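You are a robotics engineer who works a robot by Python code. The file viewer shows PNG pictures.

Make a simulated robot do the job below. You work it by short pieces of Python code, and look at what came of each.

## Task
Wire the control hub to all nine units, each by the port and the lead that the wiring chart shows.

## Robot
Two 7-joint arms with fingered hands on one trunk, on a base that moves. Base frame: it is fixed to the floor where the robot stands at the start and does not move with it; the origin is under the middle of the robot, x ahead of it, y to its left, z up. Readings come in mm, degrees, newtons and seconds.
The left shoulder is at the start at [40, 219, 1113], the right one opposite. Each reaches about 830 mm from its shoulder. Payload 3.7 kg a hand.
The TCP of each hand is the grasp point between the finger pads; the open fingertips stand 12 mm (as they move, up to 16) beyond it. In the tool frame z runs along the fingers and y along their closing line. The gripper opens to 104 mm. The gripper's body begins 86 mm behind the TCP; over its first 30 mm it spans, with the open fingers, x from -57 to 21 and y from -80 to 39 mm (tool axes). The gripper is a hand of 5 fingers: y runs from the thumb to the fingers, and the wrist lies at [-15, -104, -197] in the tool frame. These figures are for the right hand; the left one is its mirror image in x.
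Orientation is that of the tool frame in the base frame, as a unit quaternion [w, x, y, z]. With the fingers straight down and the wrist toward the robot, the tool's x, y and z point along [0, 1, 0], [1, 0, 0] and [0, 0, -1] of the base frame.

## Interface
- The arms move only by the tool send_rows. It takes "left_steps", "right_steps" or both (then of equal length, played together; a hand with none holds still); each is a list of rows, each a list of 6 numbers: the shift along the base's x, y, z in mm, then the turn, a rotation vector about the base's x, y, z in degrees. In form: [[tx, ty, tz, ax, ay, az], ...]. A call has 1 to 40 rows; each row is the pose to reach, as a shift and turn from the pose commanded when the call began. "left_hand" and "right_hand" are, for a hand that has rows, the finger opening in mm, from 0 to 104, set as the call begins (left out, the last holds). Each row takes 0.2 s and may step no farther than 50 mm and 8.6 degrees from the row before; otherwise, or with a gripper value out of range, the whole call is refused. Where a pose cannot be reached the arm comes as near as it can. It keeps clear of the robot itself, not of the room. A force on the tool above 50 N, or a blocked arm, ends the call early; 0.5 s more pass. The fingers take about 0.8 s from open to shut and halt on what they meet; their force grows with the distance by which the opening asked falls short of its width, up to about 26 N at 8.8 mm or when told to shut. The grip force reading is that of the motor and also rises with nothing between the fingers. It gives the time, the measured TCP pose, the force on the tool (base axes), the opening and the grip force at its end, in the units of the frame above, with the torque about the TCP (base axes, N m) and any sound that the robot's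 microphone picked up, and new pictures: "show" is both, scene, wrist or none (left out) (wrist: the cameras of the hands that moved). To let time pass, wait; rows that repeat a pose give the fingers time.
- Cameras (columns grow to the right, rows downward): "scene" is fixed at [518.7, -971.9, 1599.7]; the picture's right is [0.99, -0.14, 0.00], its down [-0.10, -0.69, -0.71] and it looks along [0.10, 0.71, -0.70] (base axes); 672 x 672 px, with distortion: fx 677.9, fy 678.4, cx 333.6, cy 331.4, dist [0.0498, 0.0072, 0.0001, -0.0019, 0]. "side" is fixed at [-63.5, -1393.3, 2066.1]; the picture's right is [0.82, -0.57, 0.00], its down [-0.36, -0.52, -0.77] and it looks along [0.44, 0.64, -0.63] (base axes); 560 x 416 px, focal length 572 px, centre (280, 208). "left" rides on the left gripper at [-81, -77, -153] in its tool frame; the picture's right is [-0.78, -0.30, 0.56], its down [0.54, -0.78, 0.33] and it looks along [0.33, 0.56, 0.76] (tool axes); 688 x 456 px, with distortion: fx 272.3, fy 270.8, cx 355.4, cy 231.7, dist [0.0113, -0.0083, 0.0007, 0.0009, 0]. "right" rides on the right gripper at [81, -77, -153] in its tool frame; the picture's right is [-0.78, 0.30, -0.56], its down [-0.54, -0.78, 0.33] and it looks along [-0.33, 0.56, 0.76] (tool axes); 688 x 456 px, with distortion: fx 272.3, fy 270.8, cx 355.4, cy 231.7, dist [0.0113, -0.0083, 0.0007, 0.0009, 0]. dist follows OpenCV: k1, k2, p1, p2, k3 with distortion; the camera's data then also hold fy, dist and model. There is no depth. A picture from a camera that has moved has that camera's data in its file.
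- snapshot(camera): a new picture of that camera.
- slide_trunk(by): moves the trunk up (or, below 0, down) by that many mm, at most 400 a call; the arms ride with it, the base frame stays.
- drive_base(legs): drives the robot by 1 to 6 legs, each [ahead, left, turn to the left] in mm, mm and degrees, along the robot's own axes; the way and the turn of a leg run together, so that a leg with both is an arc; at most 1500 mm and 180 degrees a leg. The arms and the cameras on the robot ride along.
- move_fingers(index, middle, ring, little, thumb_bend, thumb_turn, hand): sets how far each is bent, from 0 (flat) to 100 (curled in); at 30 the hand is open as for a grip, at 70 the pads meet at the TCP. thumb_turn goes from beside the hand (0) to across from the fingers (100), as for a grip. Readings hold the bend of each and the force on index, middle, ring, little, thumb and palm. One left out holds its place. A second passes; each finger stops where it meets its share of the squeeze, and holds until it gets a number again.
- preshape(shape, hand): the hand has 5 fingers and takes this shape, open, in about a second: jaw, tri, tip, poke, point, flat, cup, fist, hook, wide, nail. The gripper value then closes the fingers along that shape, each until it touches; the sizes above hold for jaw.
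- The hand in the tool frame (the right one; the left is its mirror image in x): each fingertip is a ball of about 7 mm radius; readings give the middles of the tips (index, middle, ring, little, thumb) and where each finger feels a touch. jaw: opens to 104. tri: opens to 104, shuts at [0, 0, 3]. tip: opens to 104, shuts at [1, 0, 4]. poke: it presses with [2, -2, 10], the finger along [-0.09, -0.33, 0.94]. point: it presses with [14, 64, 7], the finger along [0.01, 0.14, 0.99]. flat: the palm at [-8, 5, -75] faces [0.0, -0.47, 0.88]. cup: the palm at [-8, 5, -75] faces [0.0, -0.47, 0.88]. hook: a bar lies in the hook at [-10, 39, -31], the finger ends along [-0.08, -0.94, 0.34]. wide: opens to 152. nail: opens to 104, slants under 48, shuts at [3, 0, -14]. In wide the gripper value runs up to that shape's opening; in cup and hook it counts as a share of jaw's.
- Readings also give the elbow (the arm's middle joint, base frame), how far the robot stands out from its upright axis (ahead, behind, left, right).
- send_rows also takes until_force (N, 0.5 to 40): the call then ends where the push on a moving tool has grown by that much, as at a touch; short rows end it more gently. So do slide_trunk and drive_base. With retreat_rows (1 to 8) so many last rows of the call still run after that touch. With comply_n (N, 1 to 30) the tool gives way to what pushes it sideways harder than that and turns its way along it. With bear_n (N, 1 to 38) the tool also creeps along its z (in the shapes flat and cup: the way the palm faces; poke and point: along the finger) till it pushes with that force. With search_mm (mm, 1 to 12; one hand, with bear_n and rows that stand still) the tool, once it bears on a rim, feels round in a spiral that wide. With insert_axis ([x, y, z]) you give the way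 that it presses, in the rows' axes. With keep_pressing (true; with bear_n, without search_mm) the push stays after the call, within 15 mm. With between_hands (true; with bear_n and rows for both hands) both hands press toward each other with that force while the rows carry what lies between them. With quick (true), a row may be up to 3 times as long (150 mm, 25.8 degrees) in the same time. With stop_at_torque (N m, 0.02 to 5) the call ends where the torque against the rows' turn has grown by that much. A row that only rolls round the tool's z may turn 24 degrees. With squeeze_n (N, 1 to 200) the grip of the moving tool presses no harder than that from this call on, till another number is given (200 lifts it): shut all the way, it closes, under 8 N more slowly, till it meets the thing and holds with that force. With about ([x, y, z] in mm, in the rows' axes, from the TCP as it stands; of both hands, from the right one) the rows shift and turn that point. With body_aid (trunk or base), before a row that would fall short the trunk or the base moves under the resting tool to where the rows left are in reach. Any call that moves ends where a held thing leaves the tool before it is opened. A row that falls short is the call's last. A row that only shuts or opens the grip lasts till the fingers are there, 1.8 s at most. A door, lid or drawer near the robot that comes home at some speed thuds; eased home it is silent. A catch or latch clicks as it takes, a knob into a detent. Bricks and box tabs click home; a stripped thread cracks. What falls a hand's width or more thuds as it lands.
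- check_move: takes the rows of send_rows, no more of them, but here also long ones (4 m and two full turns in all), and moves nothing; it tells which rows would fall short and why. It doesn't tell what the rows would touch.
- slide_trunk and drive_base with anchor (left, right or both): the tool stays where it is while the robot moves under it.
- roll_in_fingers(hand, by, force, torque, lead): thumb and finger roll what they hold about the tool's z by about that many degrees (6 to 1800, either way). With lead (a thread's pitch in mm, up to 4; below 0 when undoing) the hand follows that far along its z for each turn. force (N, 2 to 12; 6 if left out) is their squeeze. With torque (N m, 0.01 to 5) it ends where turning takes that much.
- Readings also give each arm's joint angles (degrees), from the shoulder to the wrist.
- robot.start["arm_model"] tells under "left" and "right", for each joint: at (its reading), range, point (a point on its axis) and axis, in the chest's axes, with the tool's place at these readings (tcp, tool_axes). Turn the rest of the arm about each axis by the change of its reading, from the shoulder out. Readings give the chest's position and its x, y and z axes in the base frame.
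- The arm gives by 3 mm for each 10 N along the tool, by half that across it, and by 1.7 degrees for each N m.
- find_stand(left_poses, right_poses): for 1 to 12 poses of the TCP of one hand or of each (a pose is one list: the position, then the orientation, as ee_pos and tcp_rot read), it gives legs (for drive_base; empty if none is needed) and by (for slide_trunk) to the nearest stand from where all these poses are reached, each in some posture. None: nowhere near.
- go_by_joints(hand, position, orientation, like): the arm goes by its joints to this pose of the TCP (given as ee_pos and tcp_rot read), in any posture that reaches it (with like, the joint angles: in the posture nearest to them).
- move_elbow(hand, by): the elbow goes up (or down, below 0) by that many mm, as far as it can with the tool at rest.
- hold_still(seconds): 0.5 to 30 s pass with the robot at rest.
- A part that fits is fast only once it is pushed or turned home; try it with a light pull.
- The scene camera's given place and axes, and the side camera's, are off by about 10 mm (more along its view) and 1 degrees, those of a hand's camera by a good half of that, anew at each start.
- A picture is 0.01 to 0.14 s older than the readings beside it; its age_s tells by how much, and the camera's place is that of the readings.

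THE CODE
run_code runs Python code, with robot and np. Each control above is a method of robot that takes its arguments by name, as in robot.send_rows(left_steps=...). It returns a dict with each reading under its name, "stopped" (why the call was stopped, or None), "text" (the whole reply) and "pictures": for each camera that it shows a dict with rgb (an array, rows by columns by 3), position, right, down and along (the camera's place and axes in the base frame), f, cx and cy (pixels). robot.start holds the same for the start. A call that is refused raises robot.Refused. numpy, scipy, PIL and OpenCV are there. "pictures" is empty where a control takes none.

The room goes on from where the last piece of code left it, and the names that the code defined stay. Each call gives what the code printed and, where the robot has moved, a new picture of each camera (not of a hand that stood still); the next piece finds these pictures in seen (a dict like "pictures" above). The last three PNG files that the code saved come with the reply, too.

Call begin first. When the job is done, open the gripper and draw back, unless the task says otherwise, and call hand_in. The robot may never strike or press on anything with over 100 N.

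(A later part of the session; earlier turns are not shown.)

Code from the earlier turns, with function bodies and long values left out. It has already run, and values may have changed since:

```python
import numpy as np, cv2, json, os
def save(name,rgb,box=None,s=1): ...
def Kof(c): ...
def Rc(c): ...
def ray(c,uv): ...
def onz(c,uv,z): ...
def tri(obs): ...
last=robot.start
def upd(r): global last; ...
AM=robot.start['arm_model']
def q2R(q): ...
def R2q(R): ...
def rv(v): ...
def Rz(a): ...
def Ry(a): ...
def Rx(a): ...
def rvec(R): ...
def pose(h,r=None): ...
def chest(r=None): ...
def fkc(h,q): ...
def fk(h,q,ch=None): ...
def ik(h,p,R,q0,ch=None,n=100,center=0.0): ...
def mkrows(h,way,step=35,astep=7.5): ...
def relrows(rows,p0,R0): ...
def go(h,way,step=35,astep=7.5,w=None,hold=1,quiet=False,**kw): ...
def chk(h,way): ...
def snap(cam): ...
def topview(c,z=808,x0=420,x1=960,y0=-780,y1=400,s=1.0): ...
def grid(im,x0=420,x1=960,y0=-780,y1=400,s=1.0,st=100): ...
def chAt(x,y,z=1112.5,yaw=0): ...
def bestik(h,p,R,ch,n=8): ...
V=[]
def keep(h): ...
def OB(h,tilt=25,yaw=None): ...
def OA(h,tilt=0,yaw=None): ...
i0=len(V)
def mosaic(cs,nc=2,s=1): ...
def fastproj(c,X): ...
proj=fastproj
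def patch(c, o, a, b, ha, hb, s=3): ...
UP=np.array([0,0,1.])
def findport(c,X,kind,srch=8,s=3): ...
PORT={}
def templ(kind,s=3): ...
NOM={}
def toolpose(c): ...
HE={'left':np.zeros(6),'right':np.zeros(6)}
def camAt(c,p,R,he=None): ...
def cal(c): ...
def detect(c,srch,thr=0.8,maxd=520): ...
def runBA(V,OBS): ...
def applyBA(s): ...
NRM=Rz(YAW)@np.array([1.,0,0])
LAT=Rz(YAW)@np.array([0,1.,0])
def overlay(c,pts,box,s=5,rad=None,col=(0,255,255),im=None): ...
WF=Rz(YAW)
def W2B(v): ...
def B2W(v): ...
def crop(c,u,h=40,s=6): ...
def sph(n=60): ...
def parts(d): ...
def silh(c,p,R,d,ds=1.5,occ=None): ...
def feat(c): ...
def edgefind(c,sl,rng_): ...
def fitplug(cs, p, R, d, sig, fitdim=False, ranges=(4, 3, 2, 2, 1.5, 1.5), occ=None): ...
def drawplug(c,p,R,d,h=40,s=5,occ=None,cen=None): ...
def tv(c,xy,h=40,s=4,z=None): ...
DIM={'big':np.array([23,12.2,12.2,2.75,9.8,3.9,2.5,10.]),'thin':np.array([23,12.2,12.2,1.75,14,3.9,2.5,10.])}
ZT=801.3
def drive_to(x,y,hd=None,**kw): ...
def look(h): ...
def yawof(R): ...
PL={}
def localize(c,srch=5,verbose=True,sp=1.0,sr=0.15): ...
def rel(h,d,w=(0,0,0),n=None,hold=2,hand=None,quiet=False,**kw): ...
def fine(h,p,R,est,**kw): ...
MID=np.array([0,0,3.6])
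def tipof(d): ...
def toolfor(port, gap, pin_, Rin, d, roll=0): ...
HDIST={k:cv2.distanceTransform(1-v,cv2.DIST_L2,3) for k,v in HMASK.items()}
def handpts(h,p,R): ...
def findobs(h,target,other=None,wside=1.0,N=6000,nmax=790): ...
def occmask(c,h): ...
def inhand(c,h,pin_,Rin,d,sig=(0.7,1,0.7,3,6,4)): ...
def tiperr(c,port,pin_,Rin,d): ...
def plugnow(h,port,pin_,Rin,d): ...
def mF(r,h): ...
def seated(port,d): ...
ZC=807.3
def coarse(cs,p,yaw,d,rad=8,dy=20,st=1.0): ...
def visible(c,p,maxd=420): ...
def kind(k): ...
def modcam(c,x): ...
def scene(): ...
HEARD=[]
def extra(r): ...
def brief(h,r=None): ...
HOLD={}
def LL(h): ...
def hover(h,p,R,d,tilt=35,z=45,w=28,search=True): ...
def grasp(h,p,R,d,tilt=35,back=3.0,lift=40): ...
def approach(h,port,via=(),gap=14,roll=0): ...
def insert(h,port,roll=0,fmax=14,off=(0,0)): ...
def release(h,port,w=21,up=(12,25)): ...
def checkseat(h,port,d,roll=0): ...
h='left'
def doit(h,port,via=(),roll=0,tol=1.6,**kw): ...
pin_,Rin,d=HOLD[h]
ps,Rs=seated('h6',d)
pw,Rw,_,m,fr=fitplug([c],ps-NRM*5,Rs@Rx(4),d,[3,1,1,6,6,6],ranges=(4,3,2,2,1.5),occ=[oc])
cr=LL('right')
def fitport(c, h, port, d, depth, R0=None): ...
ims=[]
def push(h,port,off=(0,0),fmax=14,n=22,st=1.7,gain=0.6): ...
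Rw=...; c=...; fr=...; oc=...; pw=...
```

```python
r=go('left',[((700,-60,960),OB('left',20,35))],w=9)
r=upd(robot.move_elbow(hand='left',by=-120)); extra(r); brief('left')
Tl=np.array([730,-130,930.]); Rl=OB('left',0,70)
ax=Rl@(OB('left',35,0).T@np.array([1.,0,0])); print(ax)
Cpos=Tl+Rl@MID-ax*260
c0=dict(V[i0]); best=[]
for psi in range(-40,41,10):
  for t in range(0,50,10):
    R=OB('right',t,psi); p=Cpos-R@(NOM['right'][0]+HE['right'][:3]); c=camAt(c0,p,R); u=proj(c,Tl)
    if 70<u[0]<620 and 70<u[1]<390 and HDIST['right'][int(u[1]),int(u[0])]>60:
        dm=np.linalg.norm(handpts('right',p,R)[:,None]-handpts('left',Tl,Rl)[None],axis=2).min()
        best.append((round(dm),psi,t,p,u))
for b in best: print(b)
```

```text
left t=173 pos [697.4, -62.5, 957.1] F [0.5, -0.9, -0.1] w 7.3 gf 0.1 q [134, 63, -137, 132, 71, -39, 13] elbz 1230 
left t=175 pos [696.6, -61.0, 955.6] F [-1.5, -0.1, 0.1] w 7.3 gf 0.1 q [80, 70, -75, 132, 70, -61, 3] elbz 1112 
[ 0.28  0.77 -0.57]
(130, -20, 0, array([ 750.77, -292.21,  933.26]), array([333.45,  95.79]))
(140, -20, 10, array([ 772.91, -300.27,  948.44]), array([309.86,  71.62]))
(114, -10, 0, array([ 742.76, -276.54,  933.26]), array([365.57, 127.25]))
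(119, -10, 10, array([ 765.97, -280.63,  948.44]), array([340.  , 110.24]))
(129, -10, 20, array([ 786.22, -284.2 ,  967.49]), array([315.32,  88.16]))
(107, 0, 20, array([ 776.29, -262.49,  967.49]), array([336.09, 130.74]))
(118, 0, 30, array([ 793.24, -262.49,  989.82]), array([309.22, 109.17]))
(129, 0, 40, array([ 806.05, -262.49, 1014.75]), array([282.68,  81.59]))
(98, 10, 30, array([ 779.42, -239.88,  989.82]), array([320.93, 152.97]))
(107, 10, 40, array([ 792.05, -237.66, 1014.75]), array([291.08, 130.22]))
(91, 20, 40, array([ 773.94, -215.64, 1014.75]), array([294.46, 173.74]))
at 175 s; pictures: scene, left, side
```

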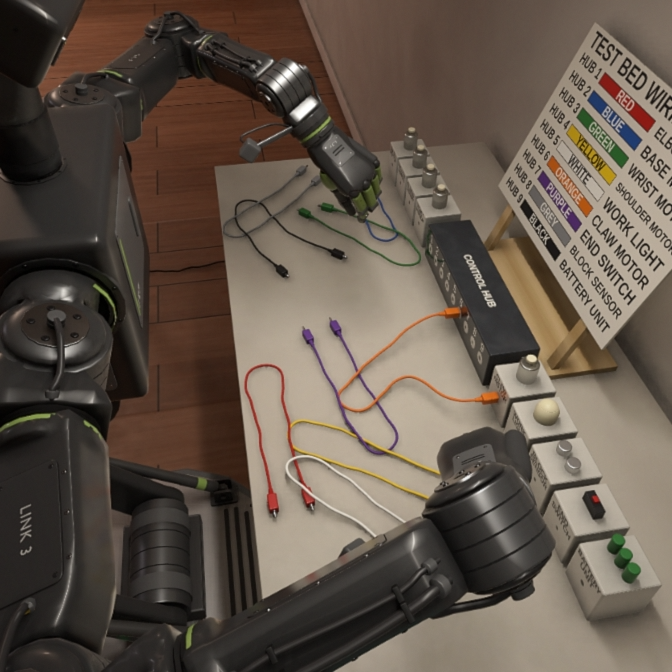

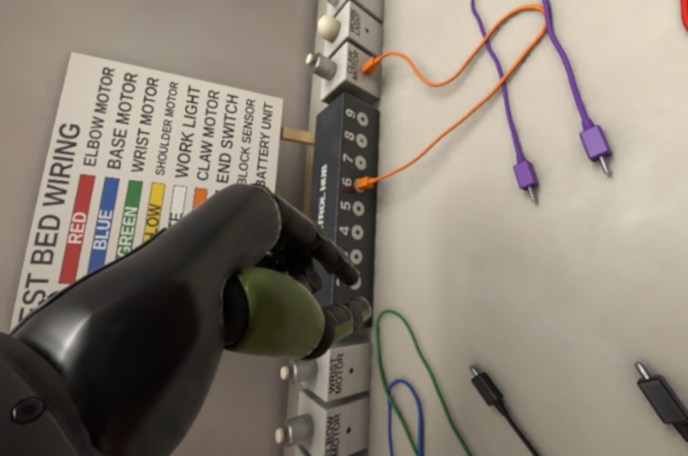

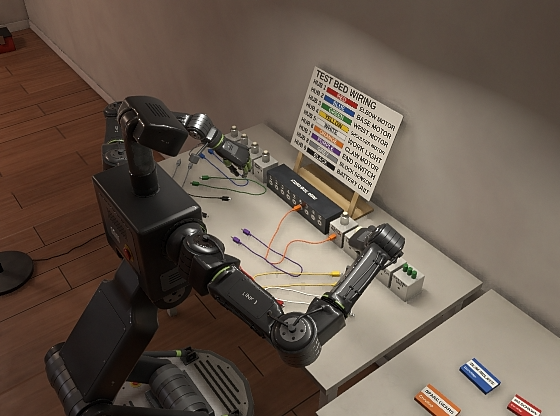

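```python
r=go('left',[(Tl,Rl)],hold=2)
r=go('right',[((740,-420,1000),OB('right',20,-10)),(np.array([772.9,-300.3,948.4]),OB('right',10,-20))],hold=3)
ims=[]
for w in (9,20):
    rel('left',[0,0,0],n=1,hold=2,hand=w,quiet=True); print(last['left_fingertips'])
    cr=LL('right'); cl=LL('left'); p,R=cl['tool']; Rp=R@OB('left',35,0).T; o=p+R@np.array([0.5,0,7.0])
    im=patch(cr,o+Rp[:,2]*25-Rp[:,0]*10,-Rp[:,1],-Rp[:,2],70,45,5).copy()
    for l in (-34,0,34):
        cv2.rectangle(im,(int((70-l-6)*5),int((70-6)*5)),(int((70-l+6)*5),int((70+6)*5)),(0,255,255),1)
    ims.append(im)
save('a.png',np.hstack(ims))
```

```text
left t=177 pos [731.9, -129.5, 935.3] F [-0.1, 0.0, -0.3] w 7.3 gf 0.1 q [77, 51, -74, 124, 58, -75, 51] elbz 1087 
right t=181 pos [770.6, -301.0, 951.2] F [-0.4, 0.5, 0.4] w 16.4 gf 0.0 q [77, 35, -69, 106, 74, -68, -3] elbz 1074 
[[-1.0, 11.5, 4.8], [9.0, -4.3, -46.4], [25.1, -7.2, -54.6], [36.0, -7.6, -61.8], [0.1, -12.3, 2.7]]
[[0.0, 17.2, 4.5], [9.0, -4.3, -46.4], [25.1, -7.2, -54.6], [36.0, -7.6, -61.8], [0.0, -17.8, 2.9]]
at 183 s; pictures: scene, right, left, side, a.png
```

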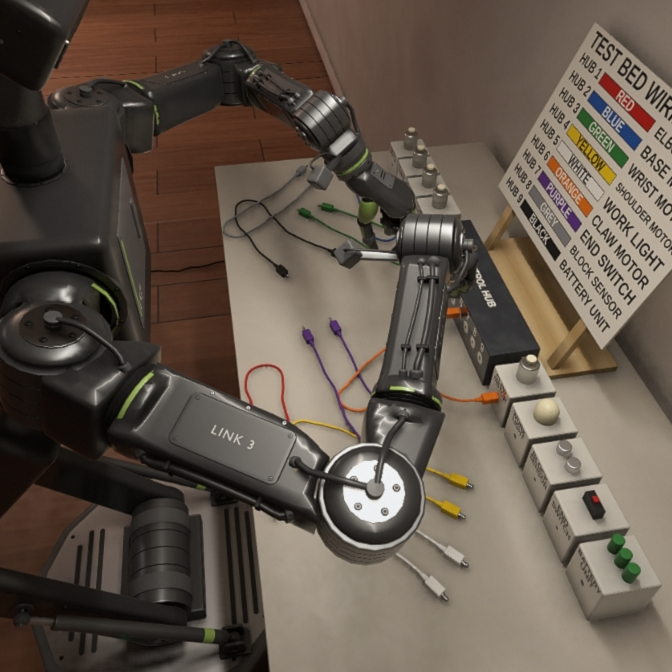

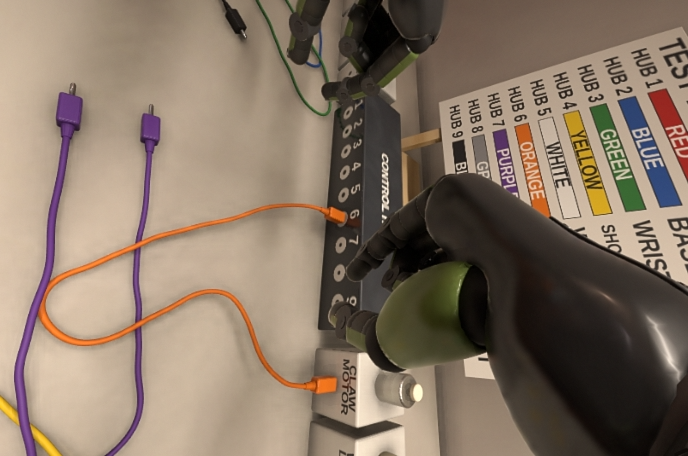

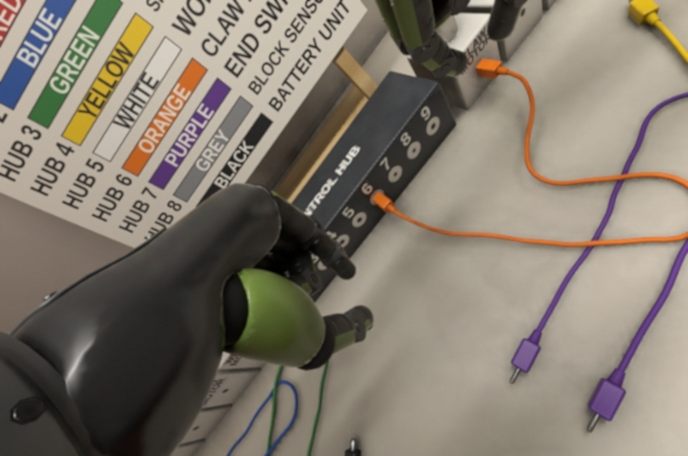

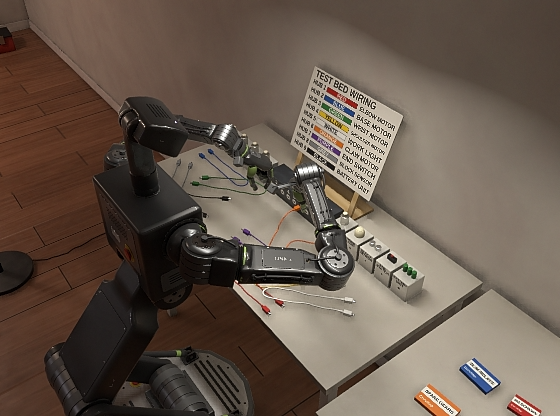

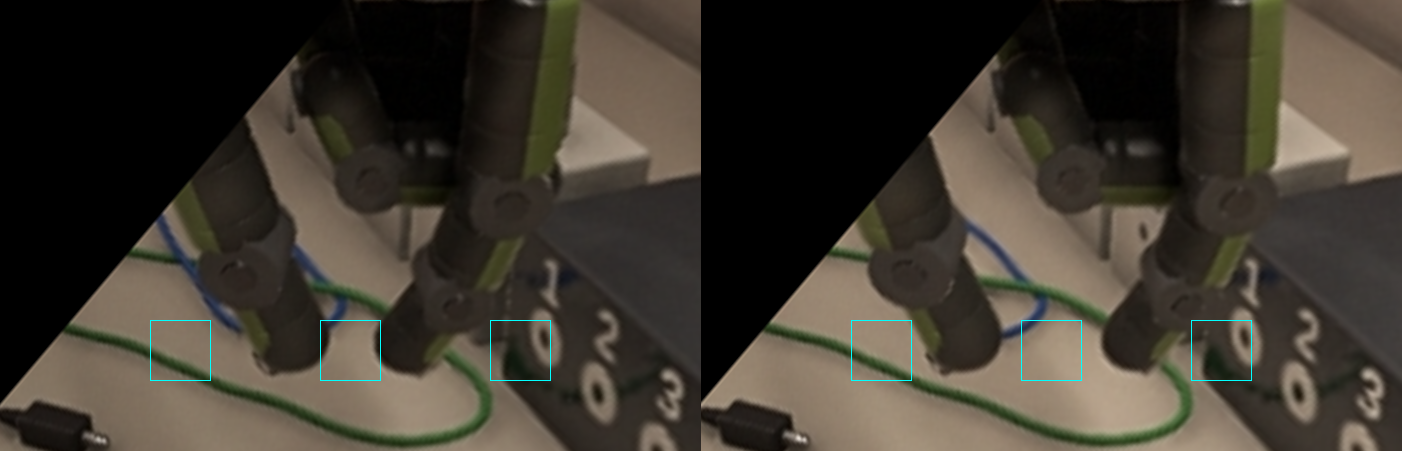

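```python
def park(h,z=1060):
    bx,by,_=last['robot x, y, heading']; sg=1 if h=='left' else -1
    p,R=pose(h); way=[]
    if p[2]<940: way.append((np.array([min(p[0],780),p[1],960]),None))
    way.append((np.array([bx+420,by+sg*370,z]),OB(h,20,0)))
    return go(h,way)
park('right')
r=go('left',[((700,-60,1000),OB('left',25,50))])
drive_to(270,20)
h='left'; d=DIM['big']
p,R=PL['blB']
r=go(h,[(p+[-15,0,130],OB(h,35,yawof(R)))],w=28)
p,R,im=hover(h,p,R,d); PL['blB']=(p,R); save('a.png',im)
```

```text
right t=186 pos [703.0, -647.7, 1058.7] F [0.6, 1.4, -0.7] w 16.4 gf 0.1 q [71, 84, -46, 99, 122, -85, -74] elbz 1128 
left t=188 pos [700.8, -58.8, 999.8] F [-0.1, -0.6, 0.4] w 17.9 gf 0.0 q [86, 63, -72, 136, 62, -79, 23] elbz 1127 
base [270.9, 23.2, 2.4] None chest [270.7, 21.1, 1129.5]
left t=192 pos [725.1, 309.5, 940.7] F [-0.4, 0.3, 0.6] w 24.8 gf 0.0 q [81, 48, -84, 122, 37, -110, 55] elbz 1098 
left t=194 pos [744.8, 304.3, 849.4] F [0.3, -0.2, 0.0] w 24.8 gf 0.1 q [72, 44, -90, 114, 27, -101, 59] elbz 1058 
hover fit [741.26 307.89 807.29] 96.8 0.12 0.93
at 194 s; pictures: scene, right, left, side, a.png
```

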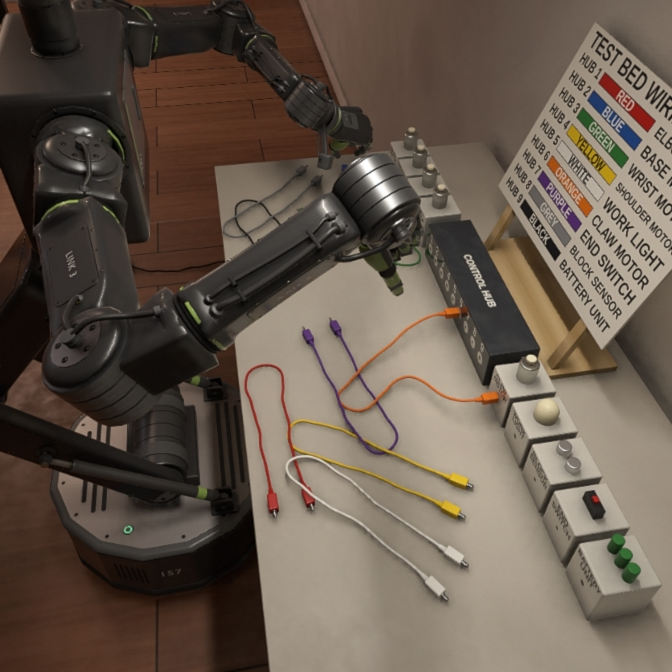

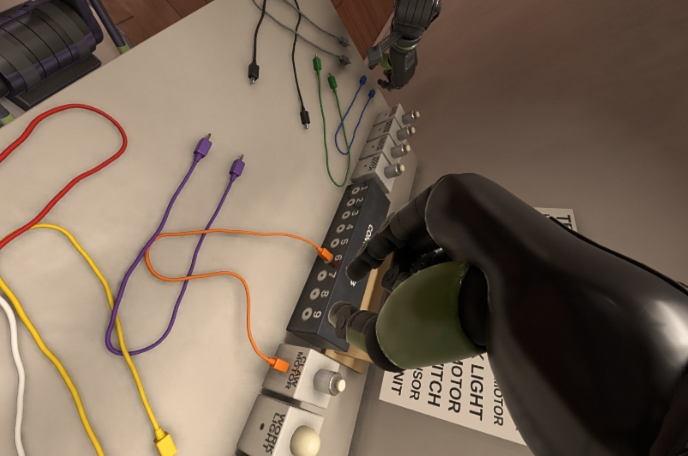

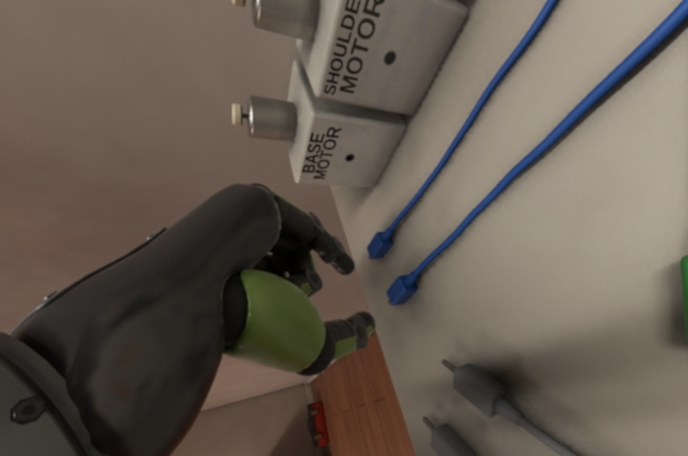

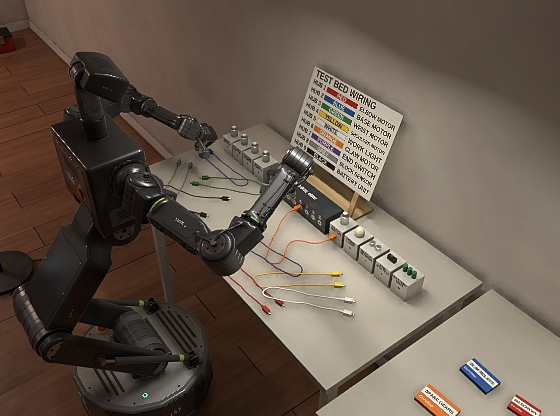

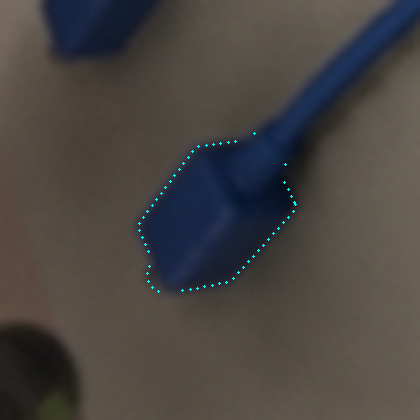

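```python
def insert(h,port,roll=0,fmax=15,off=(0,0)):
    pin_,Rin,d=HOLD[h]; o=LAT*off[0]+UP*off[1]
    for gap in (6,3.5):
        c=LL(h); T,Rt=toolfor(port,gap,pin_,Rin,d,roll); fine(h,T+o,Rt,c['tool'],n=2,quiet=True)
    return push(h,port,off=np.array(off,float),fmax=fmax)
ims=grasp(h,p,Rz(95),d)
save('a.png',np.hstack(ims))
if h in HOLD and last[h+'_grip_force']>4:
    r=go(h,[((735,290,930),OB(h,35,70)),((740,100,950),OB(h,35,20)),((760,-30,910),OB(h,35,2))],step=25,astep=6)
```

```text
>> stopped in row 7 (left hand): the force on the tool changed by as much as was asked; the commanded pose now lies on the row's line, as far along as the tool got
at grasp, off by [-0.72  0.46  0.51]
prior in hand [ 1.76 -0.7   7.6 ] w 7.6 [8.5, 0.0, 0.0, 0.0, 8.1, 0.0]
left t=201 pos [741.0, 302.5, 852.8] F [-0.9, 0.6, -0.8] w 7.5 gf 8.6 q [72, 44, -89, 115, 27, -103, 59] elbz 1055 
inhand [1.82 1.19 7.42] turn [ 3.4  -0.56  2.07] tip shift [-0.07 -1.13  0.41] fit 0.13 0.89
left t=206 pos [760.7, -28.4, 910.5] F [0.7, -0.1, -0.7] w 7.2 gf 9.2 q [81, 23, -90, 107, 50, -49, -6] elbz 1091
at 206 s; pictures: scene, left, side, a.png
```

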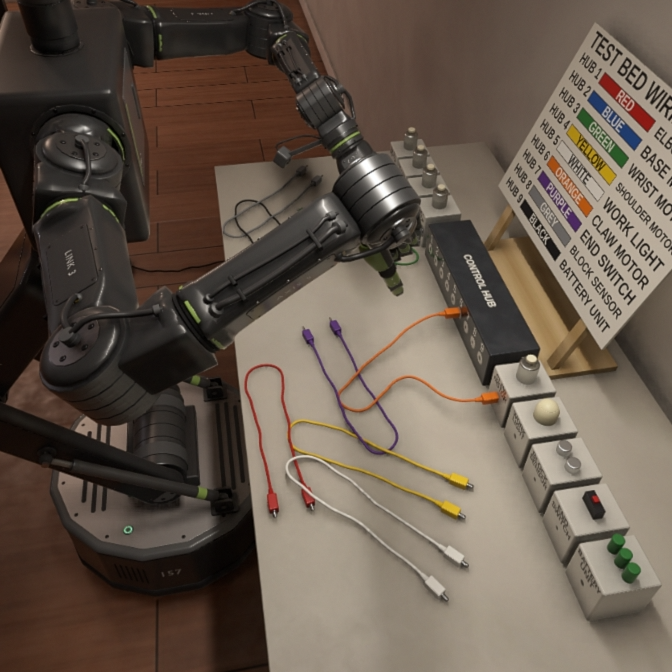

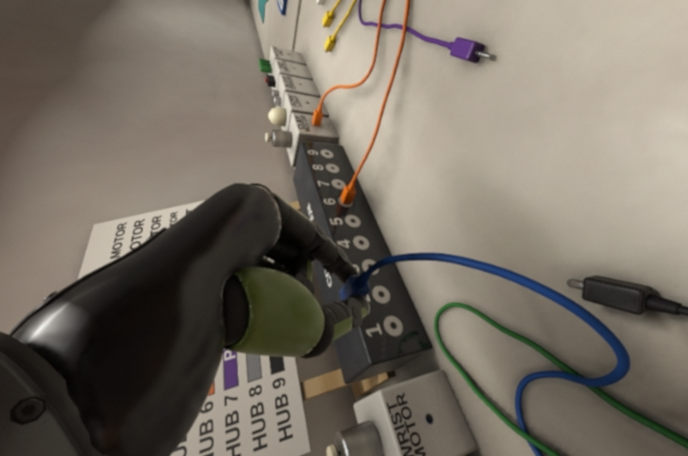

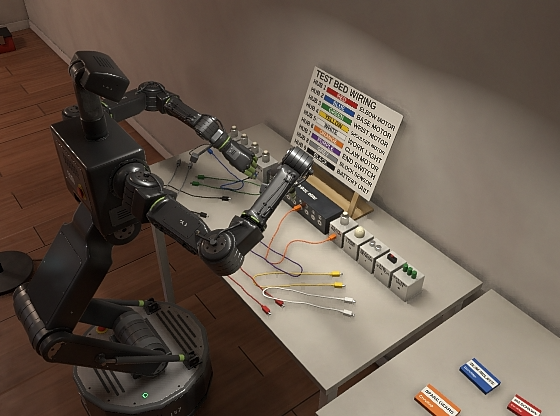

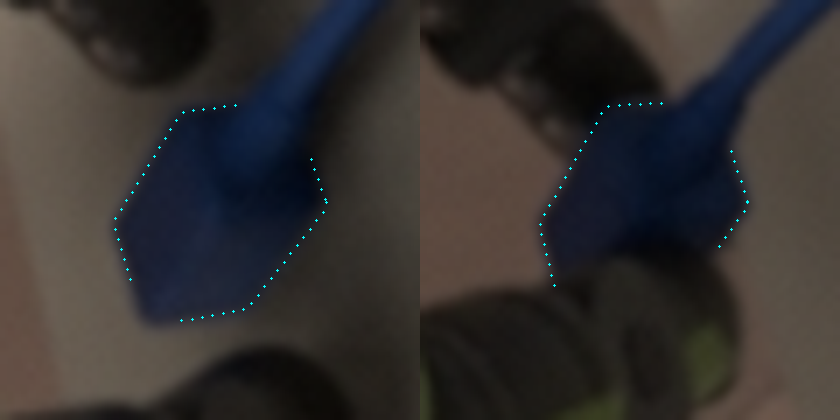

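```python
def inhand(c,h,pin_,Rin,d,sig=(0.4,1.2,0.4,4,6,4)):
    p,R=c['tool']; oc=occmask(c,h)
    pw,Rw,_,m,fr=fitplug([c],p+R@pin_,R@Rin,d,sig,ranges=(3,2,2,1.5,1.5),occ=[oc])
    print('inhand shift',Rin.T@(R.T@(pw-p)-pin_),'turn',rvec(Rin.T@R.T@Rw),'fit',round(m,2),round(fr,2))
    return R.T@(pw-p),R.T@Rw,drawplug(c,pw,Rw,d,30,7,oc)
def approach(h,port,via=(),gap=14,roll=0):
    pin_,Rin,d=HOLD[h]; T,Rt=toolfor(port,gap,pin_,Rin,d,roll)
    r=go(h,list(via)+[(T-NRM*20+UP*35,Rt),(T,Rt)],step=25,astep=6,hold=3)
    c=LL(h); a,b,im=inhand(c,h,pin_,Rin,d)
    return a,b,im
def adopt(h,a,b,k=0.6):
    pin_,Rin,d=HOLD[h]; w=rvec(Rin.T@b); HOLD[h]=[a,Rin@rv([0,k*w[1],k*w[2]]),d]
def doit(h,port,via=(),roll=0,**kw):
    a,b,im=approach(h,port,via,roll=roll); pin_,Rin,d=HOLD[h]; ims=[im]
    if np.linalg.norm(a-pin_)>3 or np.abs(rvec(Rin.T@b)[1:]).max()>8 or last['stopped']: print('plug has shifted; stop to look'); return ims
    adopt(h,a,b)
    if insert(h,port,roll=roll): ims.append(release(h,port,**kw))
    else:
        c=LL(h); pw,Rw,e1,e2,an,fr,oc=fitport(c,h,port,d,4); print(e1,e2,an,fr); ims.append(drawplug(c,pw,Rw,d,30,7,oc))
    return ims
ims=doit(h,'h2'); save('a.png',np.hstack(ims))
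```

```text
left t=208 pos [805.8, -59.1, 840.5] F [0.4, 0.5, -0.5] w 7.3 gf 8.9 q [75, 14, -93, 89, 48, -40, -12] elbz 1051 
inhand shift [-0.1  -1.92  0.07] turn [-0.62 -2.09  1.8 ] fit 0.23 0.92
   >> heard: snap
[[ -1.7  -0.4   0.7   2.3   3.6   4.4   5.8   6.6   7.6   8.4  11.1  12.5  12.7  12.9]
 [ -0.2   0.9   0.1  -0.1   0.2   0.7  -0.4  -1.   -1.3  -1.1  -0.7  -0.7  -0.6  -0.5]
 [ -1.3   0.5  -0.   -0.3  -0.1   0.8  -0.4  -0.1  -0.2   0.2  -0.   -0.1  -0.2  -0. ]
 [ -0.    0.4   0.2  -2.   -3.2  -4.1  -5.1  -6.7  -7.8  -9.7  -8.7  -8.2  -9.9 -11.7]
 [  0.   -0.    0.1  -0.   -0.5   0.4   2.2   2.3   1.8   0.9   0.3  -0.   -0.   -1. ]
 [ -0.1  -0.    0.1   0.1   0.4   0.5   1.4   1.1   1.3   1.7   1.5   1.4   1.7   0.1]]
snap
opened [-0.3  -0.18 -0.34] [0.0, 0.1, 0.0, 0.0, 0.0, 0.0]
left t=228 pos [794.9, -51.7, 892.2] F [0.1, 0.5, 0.1] w 23.2 gf 0.1 q [82, 17, -92, 95, 57, -43, -13] elbz 1088 
seat h2 [-0.57 -0.02  0.04] [ 4.21  1.64 -0.4 ] 0.28 0.73
at 228 s; pictures: scene, left, side, a.png
```

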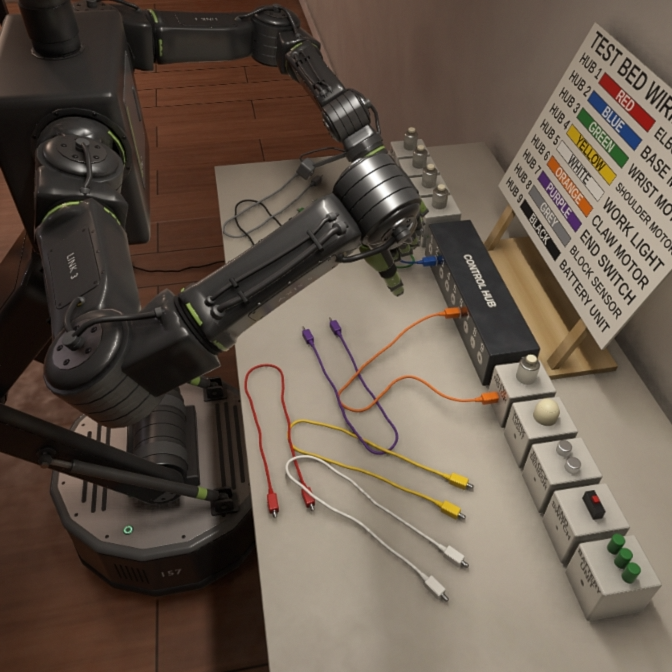

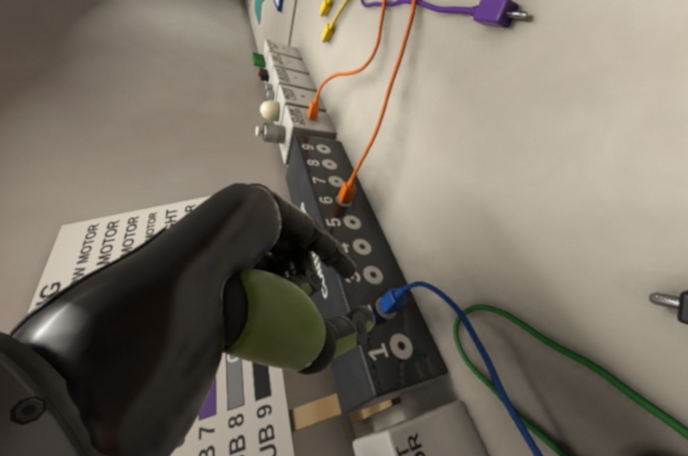

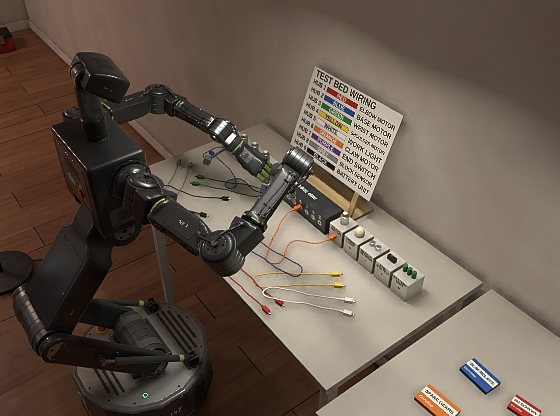

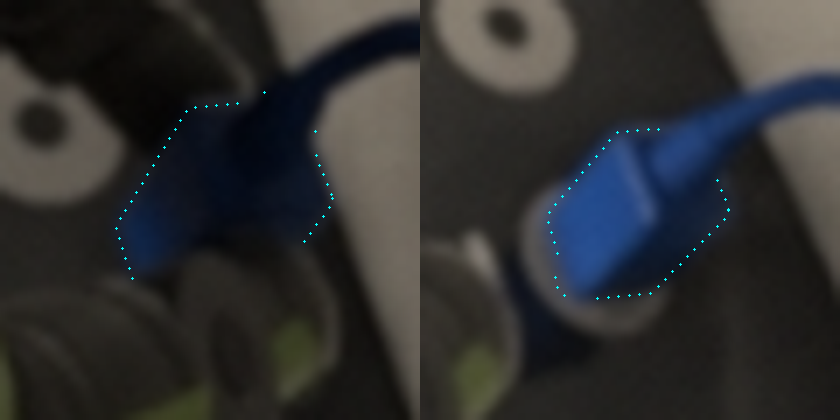

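```python
r=go(h,[((750,50,950),OB(h,35,25)),((740,290,950),OB(h,30,75))],w=28,hold=3)
c=LL(h); cr=LL('right')
save('a.png',grid(topview(cr,ZT+3,440,900,-150,400,1.6),440,900,-150,400,1.6,50))
p,R=coarse([c],PL['blA'][0],88,d,rad=10); p,R,_,m,fr=fitplug([c],p,R,d,[2,2,.3,1,1,5]); print(p,yawof(R),m,fr); save('b.png',drawplug(c,p,R,d,42,5))
```

```text
left t=231 pos [741.9, 288.1, 948.9] F [-0.1, -0.2, -0.4] w 28.1 gf 0.0 q [86, 54, -85, 125, 42, -90, 42] elbz 1117 
[782.09 302.31 807.19] 94.09425610692577 0.1655588950374302 0.9245283018867925
at 231 s; pictures: scene, left, side, a.png, b.png
```

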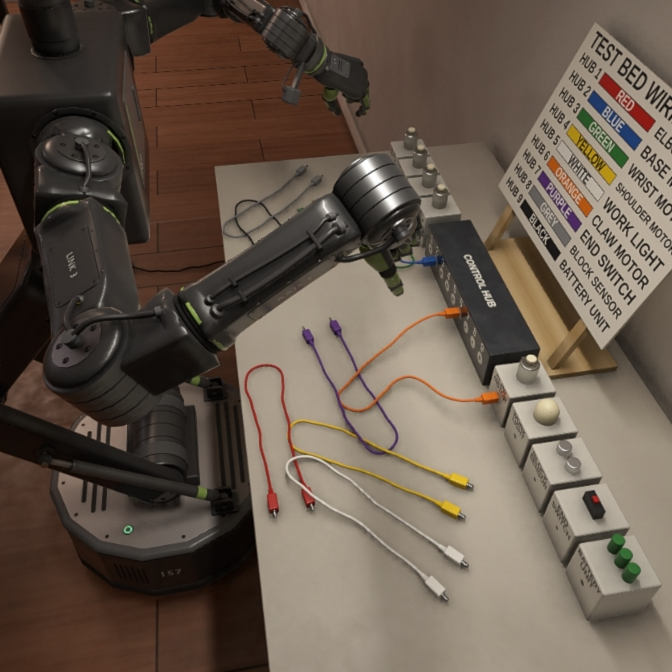

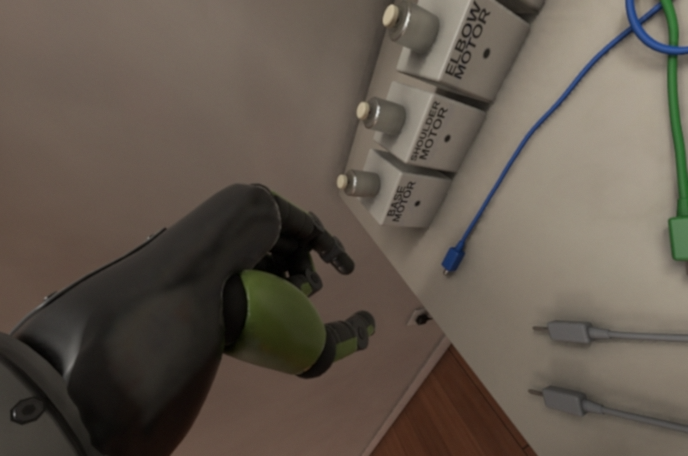

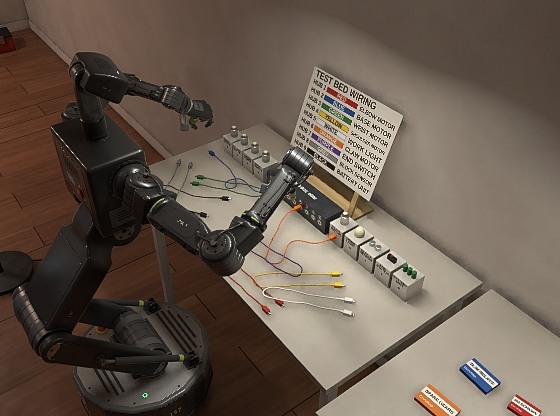

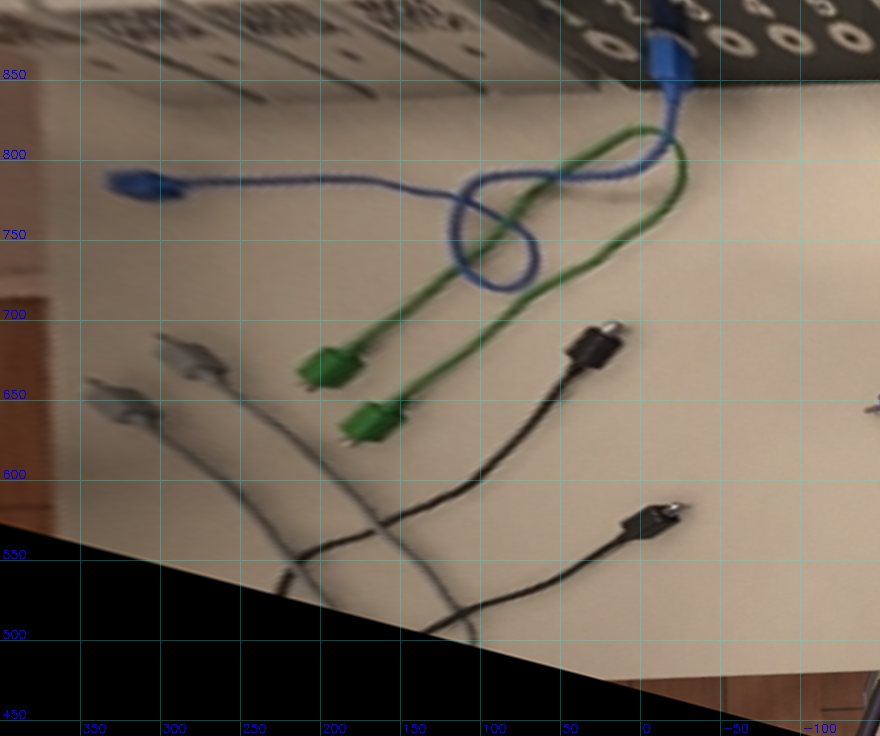

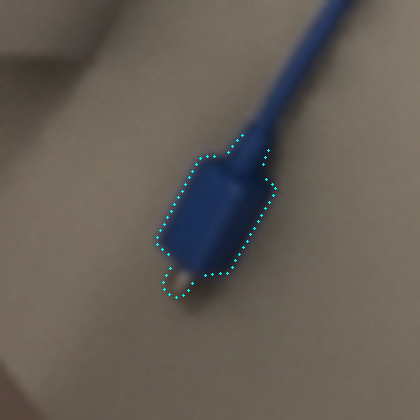

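```python
def tipgo(h,pts,R,**kw): return go(h,[(np.array(p,float)-R@MID,R) for p in pts],**kw)
Rn=OB(h,35,2)
r=go(h,[((770,300,900),Rn)],w=4)
r=tipgo(h,[(806,298,840)],Rn,hold=3)
c=LL(h); fine(h,np.array([806,298,ZT+10])-Rn@MID,Rn,c['tool'],n=6,until_force=2.5)
r=rel(h,[-40,0,0],n=10)
r=rel(h,[4,0,40],n=4)
r=go(h,[((745,295,900),OB(h,35,85))],w=28,hold=3)
c=LL(h); p,R=coarse([c],np.array([753,302,ZC]),96,d,rad=12,dy=28); p,R,_,m,fr=fitplug([c],p,R,d,[2,2,.3,1,1,5]); print(p,yawof(R),m,fr); save('b.png',drawplug(c,p,R,d,42,5))
```

```text
left t=234 pos [768.2, 301.9, 900.3] F [0.7, -0.2, -0.9] w 6.1 gf 0.0 q [78, 71, -87, 106, 108, -38, -80] elbz 1105 
left t=235 pos [802.5, 297.0, 841.9] F [0.2, 0.9, 0.1] w 6.2 gf 0.2 q [73, 64, -89, 95, 110, -32, -88] elbz 1083 
left t=237 pos [804.1, 298.0, 815.6] F [1.6, -1.2, 0.2] w 6.2 gf 0.1 q [70, 62, -89, 93, 111, -30, -92] elbz 1073 
left t=239 pos [764.6, 298.5, 819.5] F [0.3, 0.8, 0.1] w 5.8 gf 0.1 q [69, 68, -90, 102, 106, -28, -86] elbz 1082 
left t=241 pos [768.8, 297.9, 857.9] F [0.1, 0.4, -1.0] w 5.8 gf 0.1 q [74, 69, -89, 104, 106, -32, -82] elbz 1096 
left t=244 pos [746.3, 293.4, 901.1] F [0.3, 0.8, 0.0] w 29.0 gf 0.0 q [74, 47, -83, 120, 29, -100, 48] elbz 1069 
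[752.41 303.42 807.29] 99.82888017406333 0.1585234123361735 0.9032258064516129
at 244 s; pictures: scene, left, side, b.png
```

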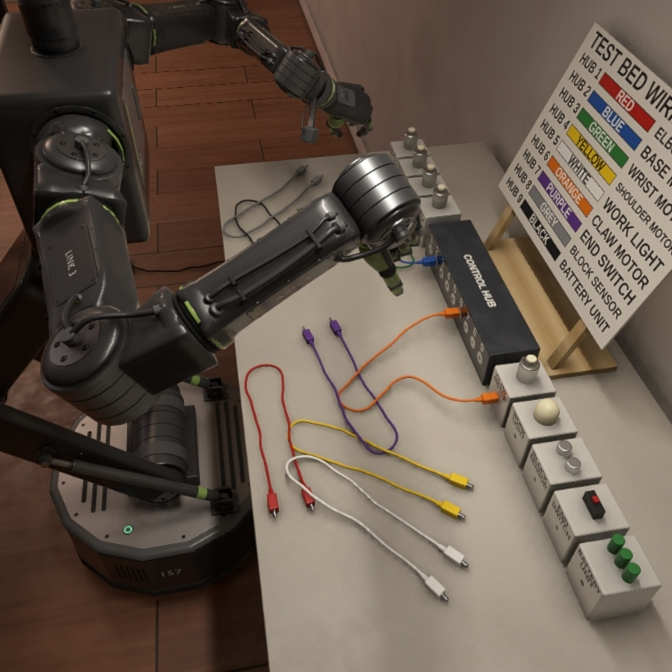

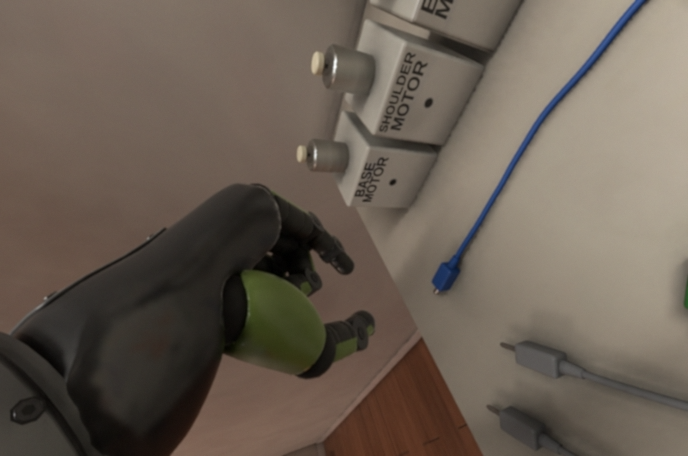

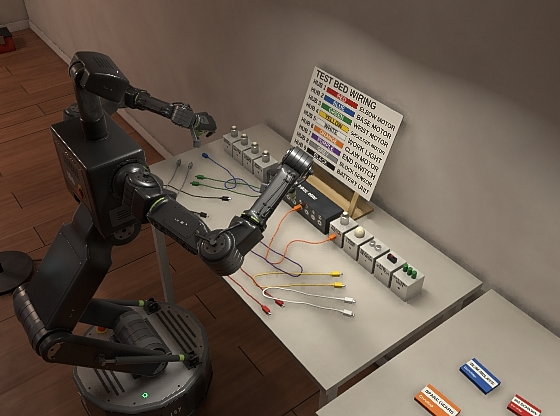

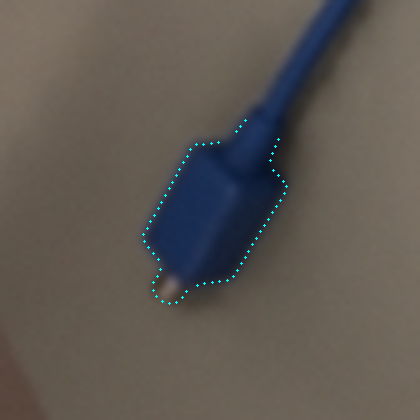

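```python
def hover(h,p,R,d,tilt=35,z=45,w=28,search=False,prev=()):
    Rg=OB(h,tilt,yawof(R)); go(h,[(p+[0,0,z]-R[:,0]*5,Rg)],w=w,hold=3)
    c=LL(h); cs=[c]+list(prev)
    if search: p,R=coarse(cs,np.array([p[0],p[1],ZC]),yawof(R),d,rad=5,dy=12)
    p,R,_,m,fr=fitplug(cs,p,R,d,[2,2,.3,1,1,5]); print('hover fit',p,round(yawof(R),1),round(m,2),round(fr,2))
    return p,R,drawplug(c,p,R,d,42,5),fr
def pick(h,p,R,d,prev=(),tilt=35,**kw):
    HOLD.pop(h,None)
    p,R,im,fr=hover(h,p,R,d,tilt=tilt,prev=prev,**kw)
    if fr<0.6: print('poor fit'); return [im]
    return [im]+grasp(h,p,R,d,tilt=tilt)
def held(h): return h in HOLD and last[h+'_grip_force']>4 and 5<last[h+'_width']<13
ims=pick(h,p,R,d,[c])
if held(h): ims+=doit(h,'base',[((750,295,880),OB(h,35,50))])
save('a.png',mosaic(ims,3))
```

```text
left t=245 pos [752.0, 298.9, 851.4] F [0.5, 0.4, -0.5] w 29.0 gf 0.0 q [68, 40, -84, 109, 26, -106, 58] elbz 1039 
hover fit [752.43 303.23 807.22] 100.1 0.2 0.91
   >> stopped in row 7 (left hand): the force on the tool changed by as much as was asked; the commanded pose now lies on the row's line, as far along as the tool got
at grasp, off by [-0.5  -0.2   0.08]
prior in hand [ 1.44 -0.7   7.32] w 9.4 [9.8, 0.1, 0.0, 0.0, 8.2, 0.0]
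left t=252 pos [751.7, 298.5, 850.4] F [0.2, 0.0, 0.1] w 11.2 gf 8.6 q [69, 40, -84, 110, 26, -106, 59] elbz 1036 
inhand shift [-0.09  0.25 -0.26] turn [ 2.96 -0.44  2.33] fit 0.12 1.0
left t=258 pos [795.6, 266.6, 843.8] F [0.7, -0.2, 0.2] w 11.3 gf 8.8 q [76, 62, -93, 99, 103, -30, -78] elbz 1088 
inhand shift [-0.17  0.21 -0.5 ] turn [ 7.13 -1.64  2.97] fit 0.19 1.0
   >> heard: snap
[[ -1.4  -0.2   2.3   3.1   4.3   4.    5.1   6.6   7.3   7.8   9.7  10.9  12.1  12.8]
 [  0.9   0.4  -0.3  -0.   -0.2  -0.2  -0.9  -1.4  -1.3  -0.4   1.3   1.1   0.3  -0.2]
 [  0.3   0.6  -0.1   0.3   0.3  -0.6   0.5  -0.1   0.1   0.4  -0.3  -0.3  -0.6  -0.3]
 [ -0.   -0.1  -1.1  -2.4  -2.3  -2.6  -4.7  -6.1  -7.3  -9.2  -9.7  -8.4  -9.9 -12.7]
 [ -0.2  -0.1  -0.3  -0.3  -0.5  -0.1  -0.5  -0.6  -1.1  -2.5  -1.6  -1.1  -0.4  -1.3]
 [ -0.1   0.2   0.2   0.1  -0.   -0.1  -0.    0.5   0.8   0.8   0.7   0.6   0.4   0. ]]
snap
opened [-1.04 -0.32 -0.26] [0.1, 0.0, 0.0, 0.0, 0.1, 0.0]
left t=278 pos [786.6, 267.4, 893.5] F [0.2, 1.2, -0.8] w 19.5 gf 0.1 q [83, 65, -93, 103, 106, -36, -77] elbz 1106 
seat base [-0.22  0.05 -0.02] [ 5.03  1.35 -0.08] 0.15 0.98
at 278 s; pictures: scene, left, side, a.png
```

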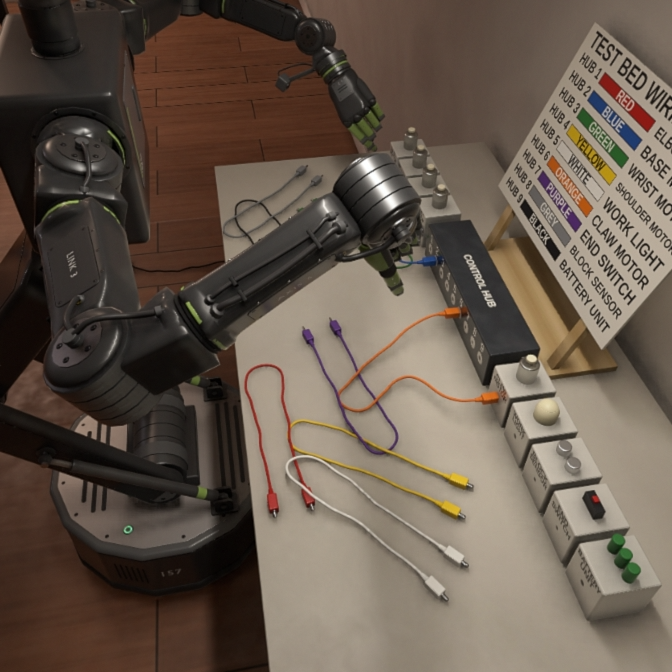

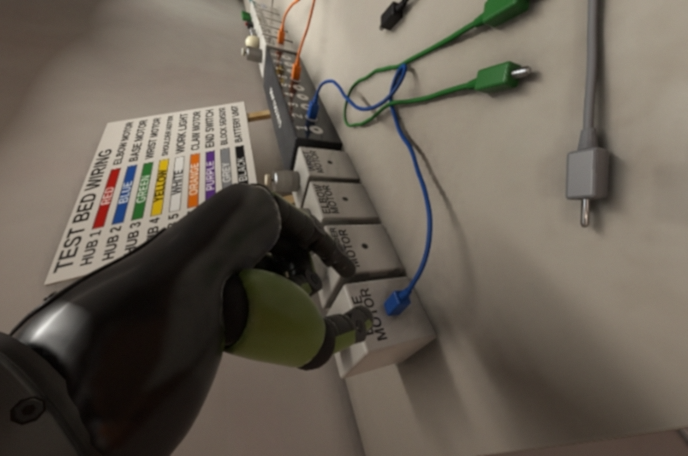

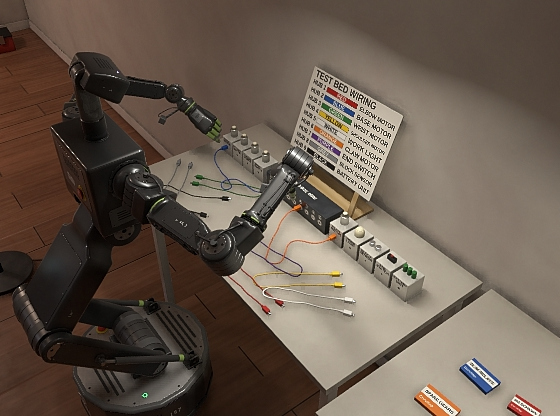

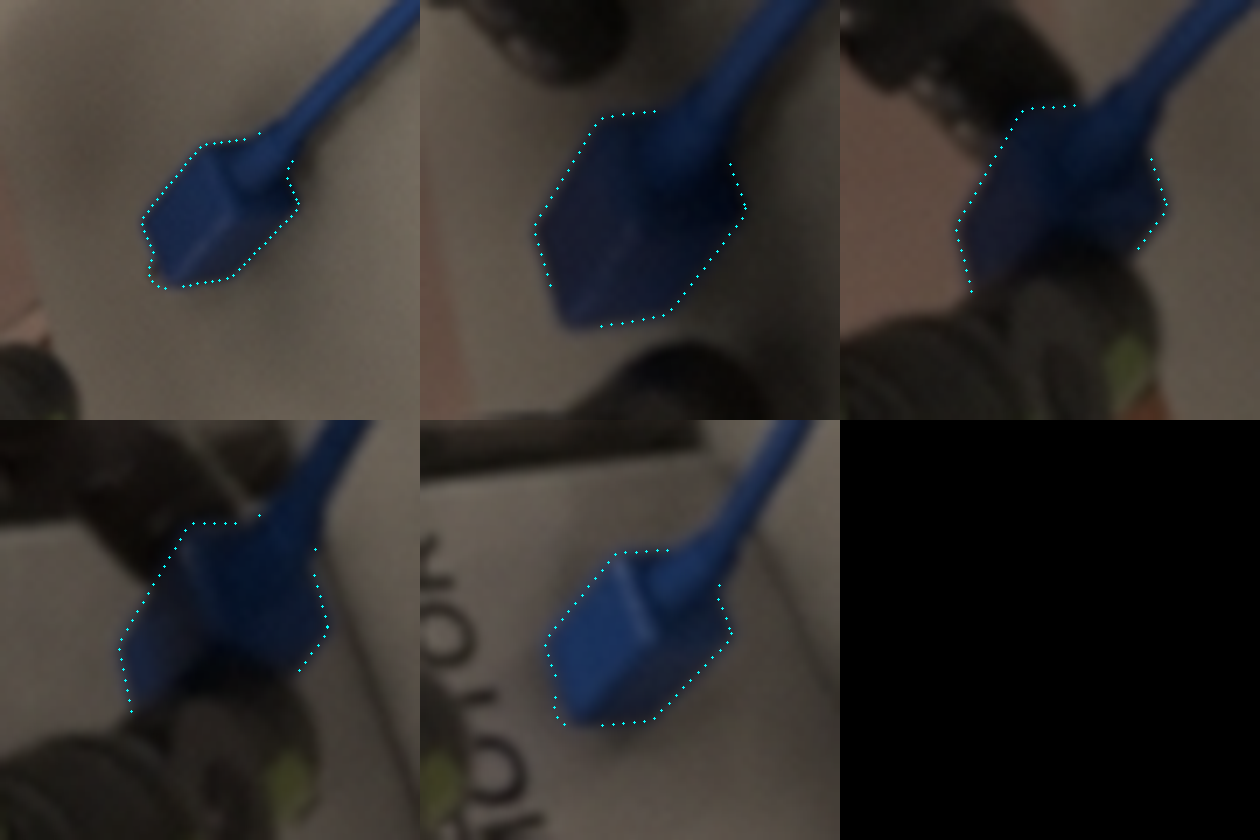

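```python
cgreen=LL(h)
for k in('gnA','gnB'):
    if visible(cgreen,PL[k][0]):
        p,R=coarse([cgreen],PL[k][0],149,d,rad=5,dy=12); p,R,_,m,fr=fitplug([cgreen],p,R,d,[2,2,.3,1,1,5]); print(k,p,yawof(R),m,fr)
r=go(h,[((740,220,980),OB(h,25,40))])
def simpath(h,way,q0,ch,center=0.01):
    q=np.array(q0,float); rg=np.array(AM[h]['range']); worst=0; mm=99
    pa,Ra=fk(h,q,ch)[:2]
    for p,R in way:
        w=rvec(R@Ra.T); n=int(max(np.linalg.norm(p-pa)/40,np.linalg.norm(w)/10))+1
        for i in range(1,n+1):
            q,e,ea,pts=ik(h,pa+(p-pa)*i/n,rv(w*i/n)@Ra,q,ch,n=15,center=center); worst=max(worst,e+5*ea); mm=min(mm,np.min(np.minimum(q-rg[:,0],rg[:,1]-q)))
        pa,Ra=p,R
    return np.round(q),round(worst,1),round(mm),np.round(pts[3])
for by in (20,-80,-160,-240):
  for bx in (200,270):
    print(bx,by,simpath(h,[(np.array([683,175,900.]),OB(h,35,149)),(np.array([683,175,812.]),OB(h,35,149))],last['left_joint angles'],chAt(bx,by,1130,2)))
```

```text
gnA [676.46 179.91 807.31] 152.30543515972835 0.6031309717299316 0.49473684210526314
left t=280 pos [738.3, 218.6, 979.8] F [-0.9, 0.1, 0.6] w 19.5 gf 0.0 q [100, 58, -94, 125, 64, -61, 14] elbz 1158 
200 20 (array([  87.,    1., -119.,   60.,   80., -108.,  104.]), np.float64(3.8), 2, array([ 548.,  240., 1106.]))
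270 20 (array([  92.,    6., -122.,   82.,   88., -107.,  120.]), np.float64(0.4), 2, array([ 617.,  267., 1131.]))
200 -80 (array([  87.,   17., -116.,   72.,   71., -107.,  101.]), np.float64(2.7), 2, array([ 535.,  228., 1108.]))
270 -80 (array([  92.,   22., -122.,   92.,   78., -107.,  115.]), np.float64(1.6), 2, array([ 597.,  256., 1132.]))
200 -160 (array([  85.,   29., -111.,   75.,   62., -106.,   94.]), np.float64(4.4), 2, array([ 510.,  208., 1098.]))
270 -160 (array([  91.,   36., -119.,   95.,   68., -106.,  107.]), np.float64(4.0), 2, array([ 563.,  240., 1124.]))
200 -240 (array([  79.,   39., -100.,   75.,   50., -105.,   83.]), np.float64(3.0), 2, array([ 477.,  175., 1077.]))
270 -240 (array([  85.,   48., -111.,   94.,   56., -106.,   96.]), np.float64(8.2), 2, array([ 518.,  212., 1105.]))
at 280 s; pictures: scene, left, side
```

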